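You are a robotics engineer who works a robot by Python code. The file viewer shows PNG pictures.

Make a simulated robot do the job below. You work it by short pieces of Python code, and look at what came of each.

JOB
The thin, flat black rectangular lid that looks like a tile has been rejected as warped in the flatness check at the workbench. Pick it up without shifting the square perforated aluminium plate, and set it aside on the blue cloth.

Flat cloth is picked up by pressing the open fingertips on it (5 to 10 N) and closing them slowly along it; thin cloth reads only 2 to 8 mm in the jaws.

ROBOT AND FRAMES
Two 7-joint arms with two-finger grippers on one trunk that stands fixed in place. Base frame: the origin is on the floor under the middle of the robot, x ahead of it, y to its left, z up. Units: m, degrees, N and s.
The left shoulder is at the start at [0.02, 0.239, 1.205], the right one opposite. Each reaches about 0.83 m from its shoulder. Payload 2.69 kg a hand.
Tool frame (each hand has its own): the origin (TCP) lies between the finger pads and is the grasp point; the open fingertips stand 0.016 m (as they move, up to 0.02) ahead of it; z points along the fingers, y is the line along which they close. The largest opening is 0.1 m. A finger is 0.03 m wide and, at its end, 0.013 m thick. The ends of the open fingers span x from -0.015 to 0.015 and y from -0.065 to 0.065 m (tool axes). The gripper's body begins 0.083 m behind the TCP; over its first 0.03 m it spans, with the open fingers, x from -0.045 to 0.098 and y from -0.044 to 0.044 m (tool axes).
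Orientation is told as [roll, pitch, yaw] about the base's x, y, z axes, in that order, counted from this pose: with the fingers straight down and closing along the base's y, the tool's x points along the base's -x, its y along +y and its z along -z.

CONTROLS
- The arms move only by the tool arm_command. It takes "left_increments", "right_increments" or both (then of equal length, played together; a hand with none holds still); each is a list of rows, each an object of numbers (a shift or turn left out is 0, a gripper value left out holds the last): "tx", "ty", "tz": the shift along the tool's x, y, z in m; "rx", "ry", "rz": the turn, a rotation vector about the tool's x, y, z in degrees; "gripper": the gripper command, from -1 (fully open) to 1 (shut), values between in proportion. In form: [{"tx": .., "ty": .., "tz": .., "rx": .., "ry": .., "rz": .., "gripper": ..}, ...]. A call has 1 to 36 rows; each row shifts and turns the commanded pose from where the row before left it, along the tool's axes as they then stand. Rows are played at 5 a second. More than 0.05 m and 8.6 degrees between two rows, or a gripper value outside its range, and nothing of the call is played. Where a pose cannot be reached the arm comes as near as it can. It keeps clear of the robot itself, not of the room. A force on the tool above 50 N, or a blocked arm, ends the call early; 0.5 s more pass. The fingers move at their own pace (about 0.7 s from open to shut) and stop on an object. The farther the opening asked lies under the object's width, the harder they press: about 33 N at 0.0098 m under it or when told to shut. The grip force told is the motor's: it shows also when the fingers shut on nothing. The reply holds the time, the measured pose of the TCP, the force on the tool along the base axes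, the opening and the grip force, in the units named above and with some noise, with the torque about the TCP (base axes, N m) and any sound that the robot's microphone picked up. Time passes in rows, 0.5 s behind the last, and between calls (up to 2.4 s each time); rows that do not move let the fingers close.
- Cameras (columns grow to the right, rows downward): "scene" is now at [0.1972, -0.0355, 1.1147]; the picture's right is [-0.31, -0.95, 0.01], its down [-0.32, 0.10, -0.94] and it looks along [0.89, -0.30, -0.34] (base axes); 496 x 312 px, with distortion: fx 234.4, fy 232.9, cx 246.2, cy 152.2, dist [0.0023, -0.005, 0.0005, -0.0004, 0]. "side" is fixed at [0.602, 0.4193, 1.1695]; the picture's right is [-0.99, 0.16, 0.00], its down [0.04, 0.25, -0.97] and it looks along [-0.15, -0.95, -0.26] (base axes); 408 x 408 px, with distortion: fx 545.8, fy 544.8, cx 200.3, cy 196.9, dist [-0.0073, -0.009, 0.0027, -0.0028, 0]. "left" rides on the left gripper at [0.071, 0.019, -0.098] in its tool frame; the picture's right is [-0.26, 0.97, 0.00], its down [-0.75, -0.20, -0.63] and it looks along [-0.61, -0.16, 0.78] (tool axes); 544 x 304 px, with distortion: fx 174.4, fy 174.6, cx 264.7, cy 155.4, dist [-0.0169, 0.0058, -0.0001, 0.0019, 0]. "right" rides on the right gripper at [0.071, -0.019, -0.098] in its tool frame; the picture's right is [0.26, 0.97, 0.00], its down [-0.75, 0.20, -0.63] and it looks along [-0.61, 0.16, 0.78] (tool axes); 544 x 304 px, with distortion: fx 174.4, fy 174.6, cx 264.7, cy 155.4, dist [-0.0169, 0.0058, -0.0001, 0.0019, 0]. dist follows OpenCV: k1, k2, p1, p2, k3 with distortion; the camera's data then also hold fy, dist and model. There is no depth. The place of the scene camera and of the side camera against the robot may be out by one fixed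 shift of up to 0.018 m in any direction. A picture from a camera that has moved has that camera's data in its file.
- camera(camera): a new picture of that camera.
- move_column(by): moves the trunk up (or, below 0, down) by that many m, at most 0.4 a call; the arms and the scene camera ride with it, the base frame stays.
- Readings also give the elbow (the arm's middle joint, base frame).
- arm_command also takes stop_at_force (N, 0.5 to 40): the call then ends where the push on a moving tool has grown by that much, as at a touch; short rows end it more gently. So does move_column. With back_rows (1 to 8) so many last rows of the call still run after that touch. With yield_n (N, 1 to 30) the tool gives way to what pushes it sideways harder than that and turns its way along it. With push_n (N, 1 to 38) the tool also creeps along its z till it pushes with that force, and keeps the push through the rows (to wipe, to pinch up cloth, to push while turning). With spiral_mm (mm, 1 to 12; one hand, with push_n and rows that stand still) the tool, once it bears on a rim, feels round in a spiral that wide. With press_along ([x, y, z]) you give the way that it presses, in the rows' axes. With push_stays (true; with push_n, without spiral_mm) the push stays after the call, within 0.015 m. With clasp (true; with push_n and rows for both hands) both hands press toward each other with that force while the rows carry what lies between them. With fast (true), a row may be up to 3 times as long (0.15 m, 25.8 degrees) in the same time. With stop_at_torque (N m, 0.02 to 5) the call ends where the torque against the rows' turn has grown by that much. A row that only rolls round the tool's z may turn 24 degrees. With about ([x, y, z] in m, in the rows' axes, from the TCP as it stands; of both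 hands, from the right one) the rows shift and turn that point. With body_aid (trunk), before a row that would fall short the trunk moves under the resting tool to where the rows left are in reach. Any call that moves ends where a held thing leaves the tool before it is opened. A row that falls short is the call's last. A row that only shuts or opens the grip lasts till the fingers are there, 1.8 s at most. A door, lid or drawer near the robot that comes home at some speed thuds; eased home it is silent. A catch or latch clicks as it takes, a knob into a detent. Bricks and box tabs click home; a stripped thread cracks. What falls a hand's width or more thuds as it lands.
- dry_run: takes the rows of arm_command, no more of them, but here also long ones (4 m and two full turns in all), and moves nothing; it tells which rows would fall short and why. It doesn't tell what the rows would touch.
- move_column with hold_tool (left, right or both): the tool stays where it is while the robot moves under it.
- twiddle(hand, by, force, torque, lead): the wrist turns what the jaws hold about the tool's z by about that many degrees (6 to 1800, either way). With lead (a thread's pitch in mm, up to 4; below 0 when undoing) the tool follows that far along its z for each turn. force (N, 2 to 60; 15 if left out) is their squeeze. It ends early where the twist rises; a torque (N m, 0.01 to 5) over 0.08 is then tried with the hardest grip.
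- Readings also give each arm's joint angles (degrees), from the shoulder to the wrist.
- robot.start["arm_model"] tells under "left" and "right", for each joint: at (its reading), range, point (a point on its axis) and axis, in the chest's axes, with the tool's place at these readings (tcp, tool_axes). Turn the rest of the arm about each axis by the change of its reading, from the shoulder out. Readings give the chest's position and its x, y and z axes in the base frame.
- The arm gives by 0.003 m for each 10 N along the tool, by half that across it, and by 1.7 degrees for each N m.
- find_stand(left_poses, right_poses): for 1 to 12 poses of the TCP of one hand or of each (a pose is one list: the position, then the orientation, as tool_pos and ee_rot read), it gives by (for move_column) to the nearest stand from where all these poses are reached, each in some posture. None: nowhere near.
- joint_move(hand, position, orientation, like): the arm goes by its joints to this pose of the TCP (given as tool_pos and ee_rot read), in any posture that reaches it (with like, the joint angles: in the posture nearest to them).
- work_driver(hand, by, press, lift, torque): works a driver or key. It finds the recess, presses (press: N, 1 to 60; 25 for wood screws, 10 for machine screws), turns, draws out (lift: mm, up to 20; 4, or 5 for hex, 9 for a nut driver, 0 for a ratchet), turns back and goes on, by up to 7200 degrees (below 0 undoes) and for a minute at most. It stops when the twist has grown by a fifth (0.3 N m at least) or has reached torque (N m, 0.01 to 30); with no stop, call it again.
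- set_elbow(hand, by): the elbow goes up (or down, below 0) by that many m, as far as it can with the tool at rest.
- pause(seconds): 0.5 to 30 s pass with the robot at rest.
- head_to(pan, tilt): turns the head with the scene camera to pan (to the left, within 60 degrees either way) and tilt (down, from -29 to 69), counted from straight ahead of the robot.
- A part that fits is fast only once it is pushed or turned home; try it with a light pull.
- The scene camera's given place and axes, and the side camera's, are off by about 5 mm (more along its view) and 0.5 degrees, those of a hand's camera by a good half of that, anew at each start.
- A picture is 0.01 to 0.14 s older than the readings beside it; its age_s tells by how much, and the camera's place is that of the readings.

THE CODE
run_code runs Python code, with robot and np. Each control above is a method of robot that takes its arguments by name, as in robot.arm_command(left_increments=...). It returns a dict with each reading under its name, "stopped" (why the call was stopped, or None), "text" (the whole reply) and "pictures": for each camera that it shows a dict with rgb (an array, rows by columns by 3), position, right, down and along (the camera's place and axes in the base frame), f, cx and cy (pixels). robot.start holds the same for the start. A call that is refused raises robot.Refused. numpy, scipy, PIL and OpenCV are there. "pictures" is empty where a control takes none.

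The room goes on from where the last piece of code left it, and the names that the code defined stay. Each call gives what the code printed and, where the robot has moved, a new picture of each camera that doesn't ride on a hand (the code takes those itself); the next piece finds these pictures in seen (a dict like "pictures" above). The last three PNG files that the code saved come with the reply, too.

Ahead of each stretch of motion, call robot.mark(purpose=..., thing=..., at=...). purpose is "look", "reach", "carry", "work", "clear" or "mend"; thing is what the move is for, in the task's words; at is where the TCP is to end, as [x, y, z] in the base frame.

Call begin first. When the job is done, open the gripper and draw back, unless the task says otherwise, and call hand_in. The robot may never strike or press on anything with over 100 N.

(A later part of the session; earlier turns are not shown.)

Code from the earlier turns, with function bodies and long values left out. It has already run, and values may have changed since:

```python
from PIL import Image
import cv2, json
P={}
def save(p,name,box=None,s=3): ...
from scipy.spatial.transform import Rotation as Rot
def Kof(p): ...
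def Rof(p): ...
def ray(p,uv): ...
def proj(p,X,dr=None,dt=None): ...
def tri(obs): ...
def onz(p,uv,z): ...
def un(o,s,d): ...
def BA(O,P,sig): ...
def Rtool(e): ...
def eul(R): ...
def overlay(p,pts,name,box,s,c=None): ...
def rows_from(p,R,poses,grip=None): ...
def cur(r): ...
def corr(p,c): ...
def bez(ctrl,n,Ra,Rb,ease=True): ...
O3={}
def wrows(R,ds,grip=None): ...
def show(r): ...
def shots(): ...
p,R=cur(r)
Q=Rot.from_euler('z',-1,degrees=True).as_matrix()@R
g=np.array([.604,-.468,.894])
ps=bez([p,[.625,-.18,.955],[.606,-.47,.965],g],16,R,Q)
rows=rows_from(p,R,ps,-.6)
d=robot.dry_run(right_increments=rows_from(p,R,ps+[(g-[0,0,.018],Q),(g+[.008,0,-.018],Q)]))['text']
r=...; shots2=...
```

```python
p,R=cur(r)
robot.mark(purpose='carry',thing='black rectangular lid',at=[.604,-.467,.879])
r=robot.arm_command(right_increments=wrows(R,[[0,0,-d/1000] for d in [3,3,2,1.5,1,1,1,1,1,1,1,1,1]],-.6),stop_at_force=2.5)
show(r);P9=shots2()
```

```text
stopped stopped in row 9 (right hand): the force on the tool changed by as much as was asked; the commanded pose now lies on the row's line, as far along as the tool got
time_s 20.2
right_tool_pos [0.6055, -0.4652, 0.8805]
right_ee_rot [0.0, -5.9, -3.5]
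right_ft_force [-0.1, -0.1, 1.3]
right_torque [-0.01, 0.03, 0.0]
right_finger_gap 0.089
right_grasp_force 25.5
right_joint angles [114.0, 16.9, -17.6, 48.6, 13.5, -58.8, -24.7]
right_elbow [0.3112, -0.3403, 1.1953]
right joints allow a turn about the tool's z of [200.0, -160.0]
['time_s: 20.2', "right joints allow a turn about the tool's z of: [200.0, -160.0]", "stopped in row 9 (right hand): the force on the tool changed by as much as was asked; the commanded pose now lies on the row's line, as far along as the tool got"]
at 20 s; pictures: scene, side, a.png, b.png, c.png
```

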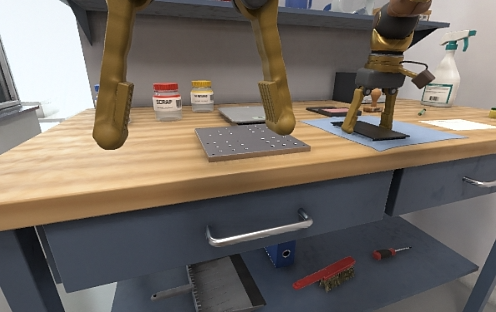

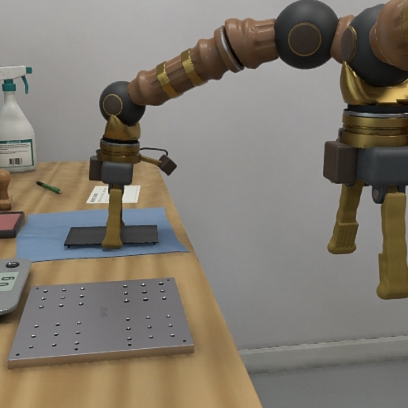

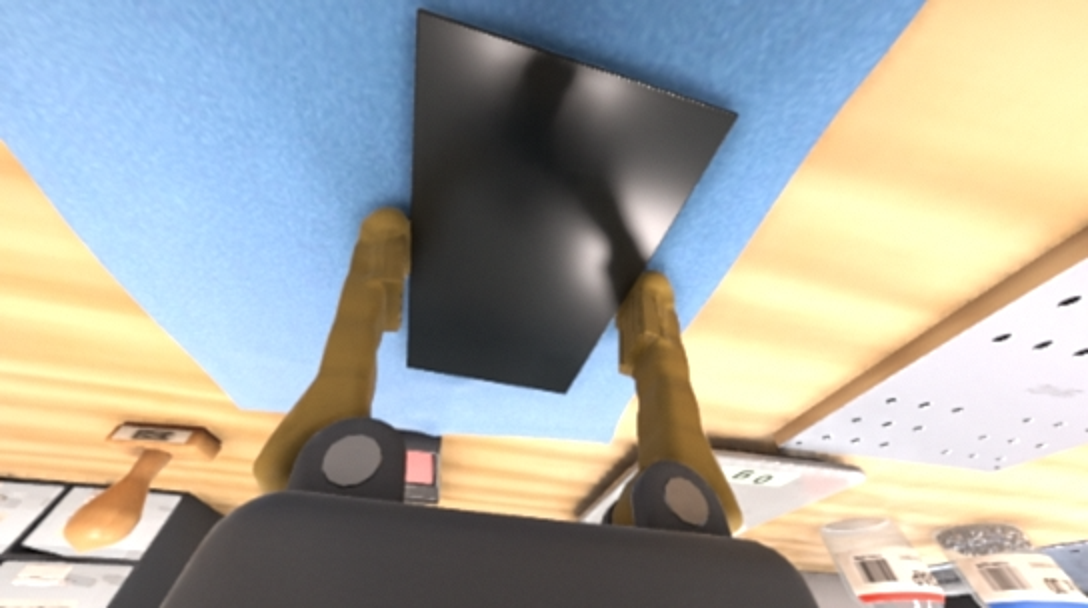

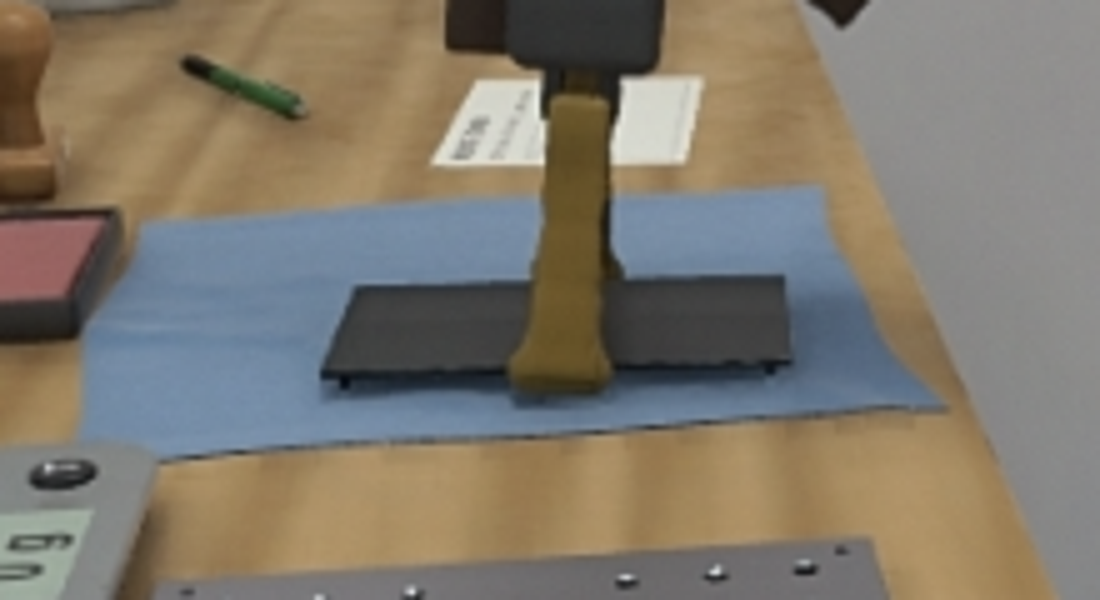

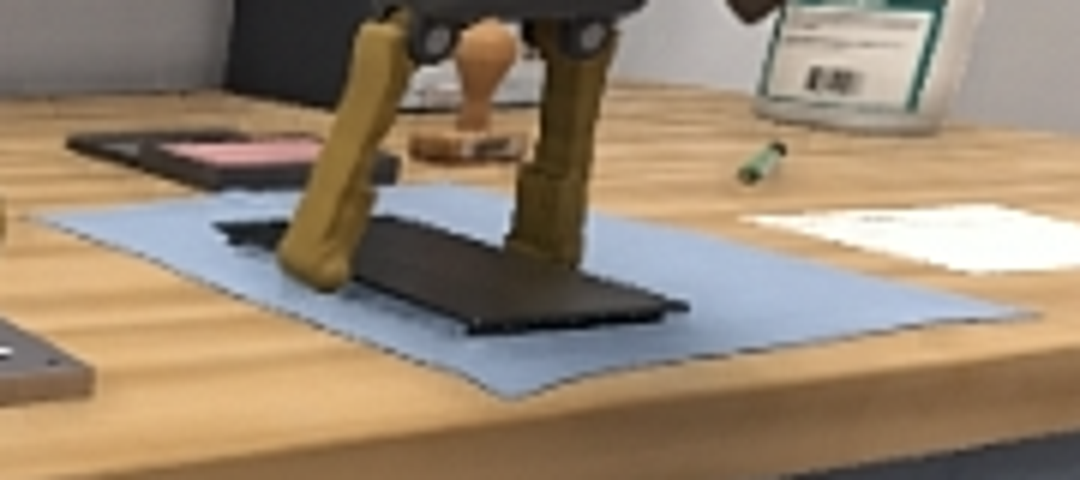

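```python
p,R=cur(r)
g=np.array([.52,-.445,1.0])
ps=[(p,R)]*4+bez([p,p+[0,0,.06],p+[-.01,0,.10],g],9,R,R)
rows=rows_from(p,R,ps,[-.8,-1,-1,-1]+[-1]*9)
d=robot.dry_run(right_increments=rows)['text'];print(d)
if 'every row' in d:
    robot.mark(purpose='clear',thing='black rectangular lid',at=g.tolist())
    r=robot.arm_command(right_increments=rows);show(r);P10=shots2()
    A=cv2.cvtColor(P['side']['rgb'].astype(np.uint8),cv2.COLOR_RGB2GRAY);B=cv2.cvtColor(P10['side']['rgb'].astype(np.uint8),cv2.COLOR_RGB2GRAY)
    q=np.array([O3['side'][k] for k in ['pNL','pNR','pFL','pFR']],np.float32)[:,None]
    print('plate corner shift px',(cv2.calcOpticalFlowPyrLK(A,B,q,None,winSize=(13,13),maxLevel=0)[0]-q)[:,0].round(2))
```

```text
every row is in reach
stopped None
time_s 23.3
right_tool_pos [0.5206, -0.4459, 1.0006]
right_ee_rot [-0.1, -6.0, -3.6]
right_ft_force [-0.2, 0.2, 0.4]
right_torque [0.0, 0.03, 0.02]
right_finger_gap 0.1001
right_grasp_force 0.1
right_joint angles [142.5, 12.0, -23.1, 79.5, 9.1, -55.4, -26.3]
right_elbow [0.231, -0.3138, 1.3273]
right joints allow a turn about the tool's z of [230.0, -180.0]
['time_s: 23.3', "right joints allow a turn about the tool's z of: [230.0, -180.0]"]
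plate corner shift px [[ 2.09 -0.2 ]
 [ 0.08 -0.  ]
 [ 0.35  0.04]
 [-0.04  0.  ]]
at 23 s; pictures: scene, side, a.png, b.png, c.png
```

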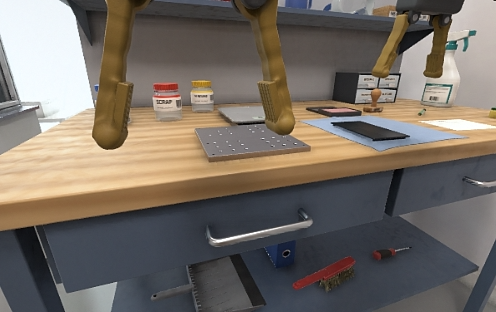

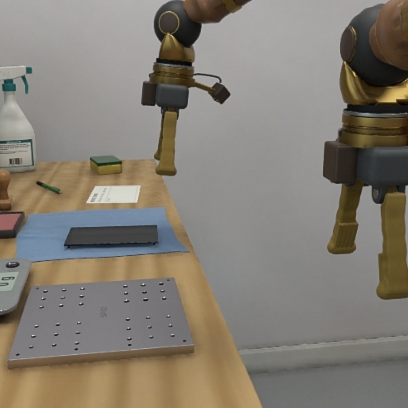

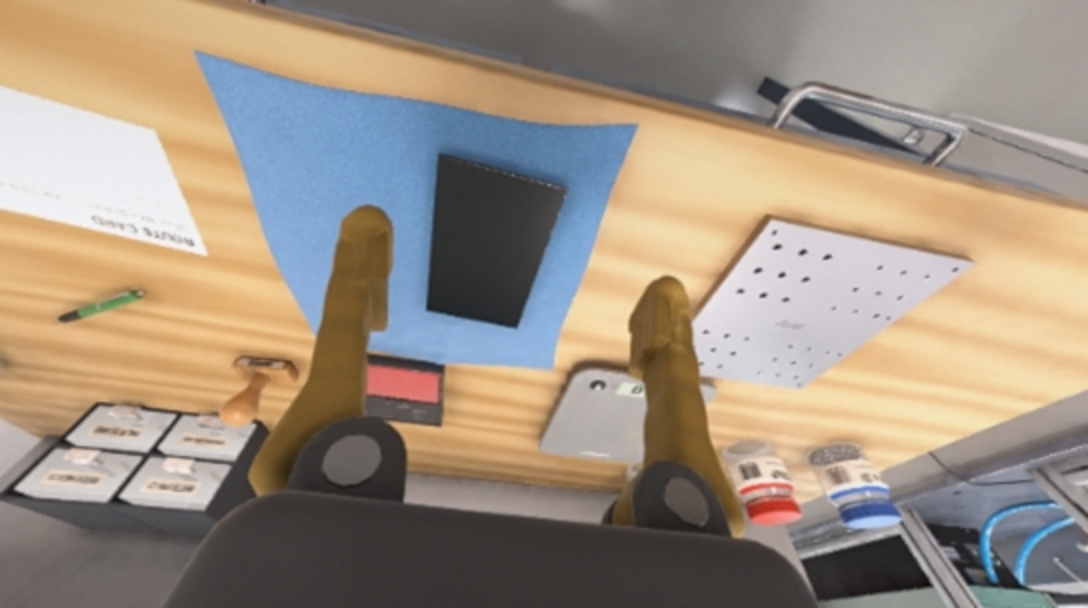

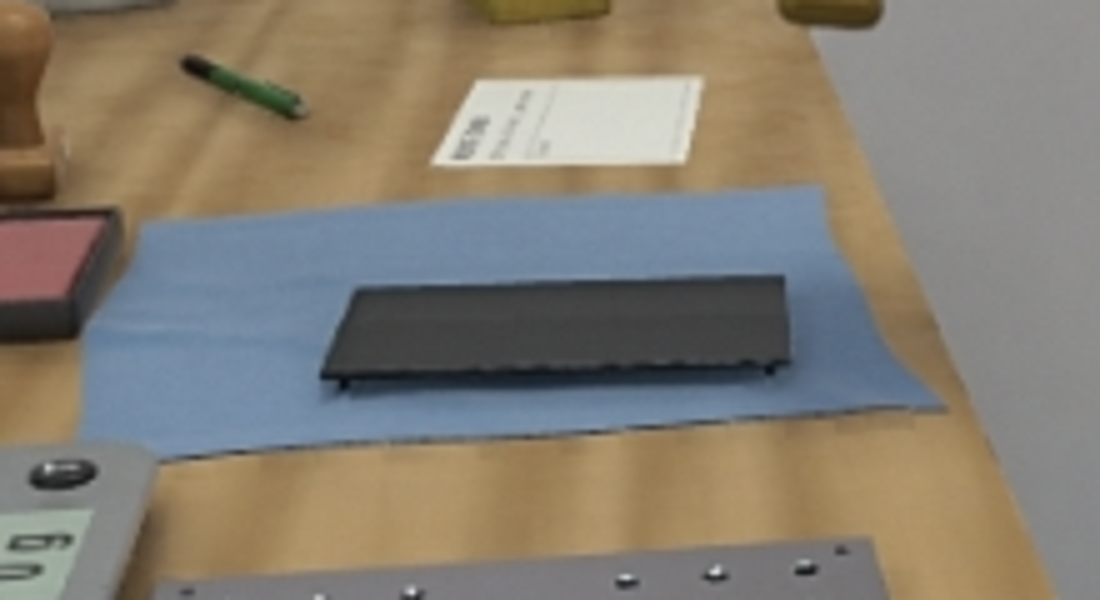

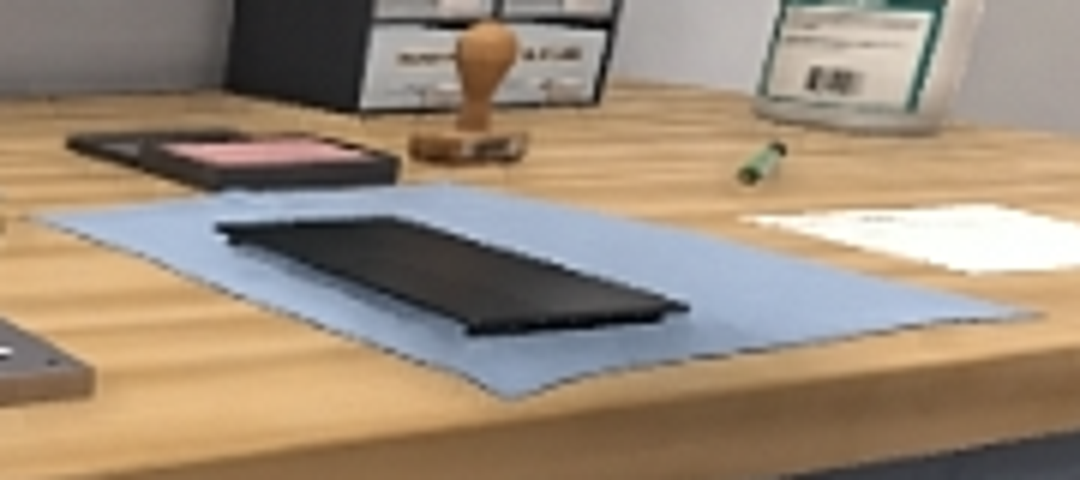

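```python
for k in ['hNL','hFL','hNR','h1','h2']:
    u,v=np.round(O3['side'][k]).astype(int);c=[]
    for I in (A,B):
        w=I[v-2:v+3,u-3:u+4].astype(float);w=np.clip(np.median(w)*.9-w,0,None);yy,xx=np.mgrid[:5,:7];c.append(np.array([(w*xx).sum(),(w*yy).sum()])/w.sum())
    print(k,(c[1]-c[0]).round(2))
Image.fromarray(np.vstack([P['side']['rgb'][270:375,:210],P10['side']['rgb'][270:375,:210]]).astype(np.uint8)).resize((1050,1050),Image.BICUBIC).save('a.png')
```

```text
hNL [ 0.01 -0.01]
hFL [ 0.01 -0.11]
hNR [-0.04 -0.03]
h1 [-0.02 -0.01]
h2 [ 0.04 -0.05]
at 23 s; pictures: a.png
```

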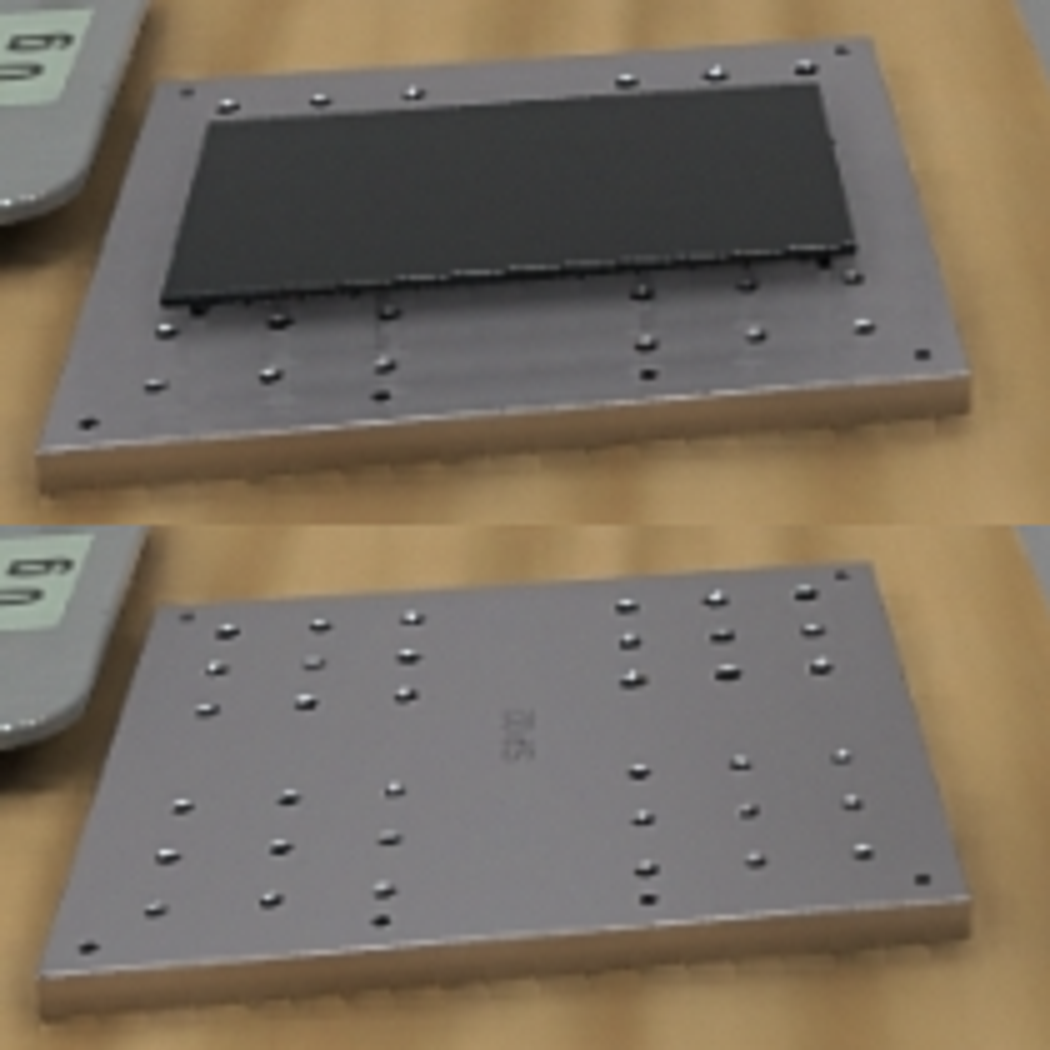

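Request:
hand_in()

```text
Handed in.
```

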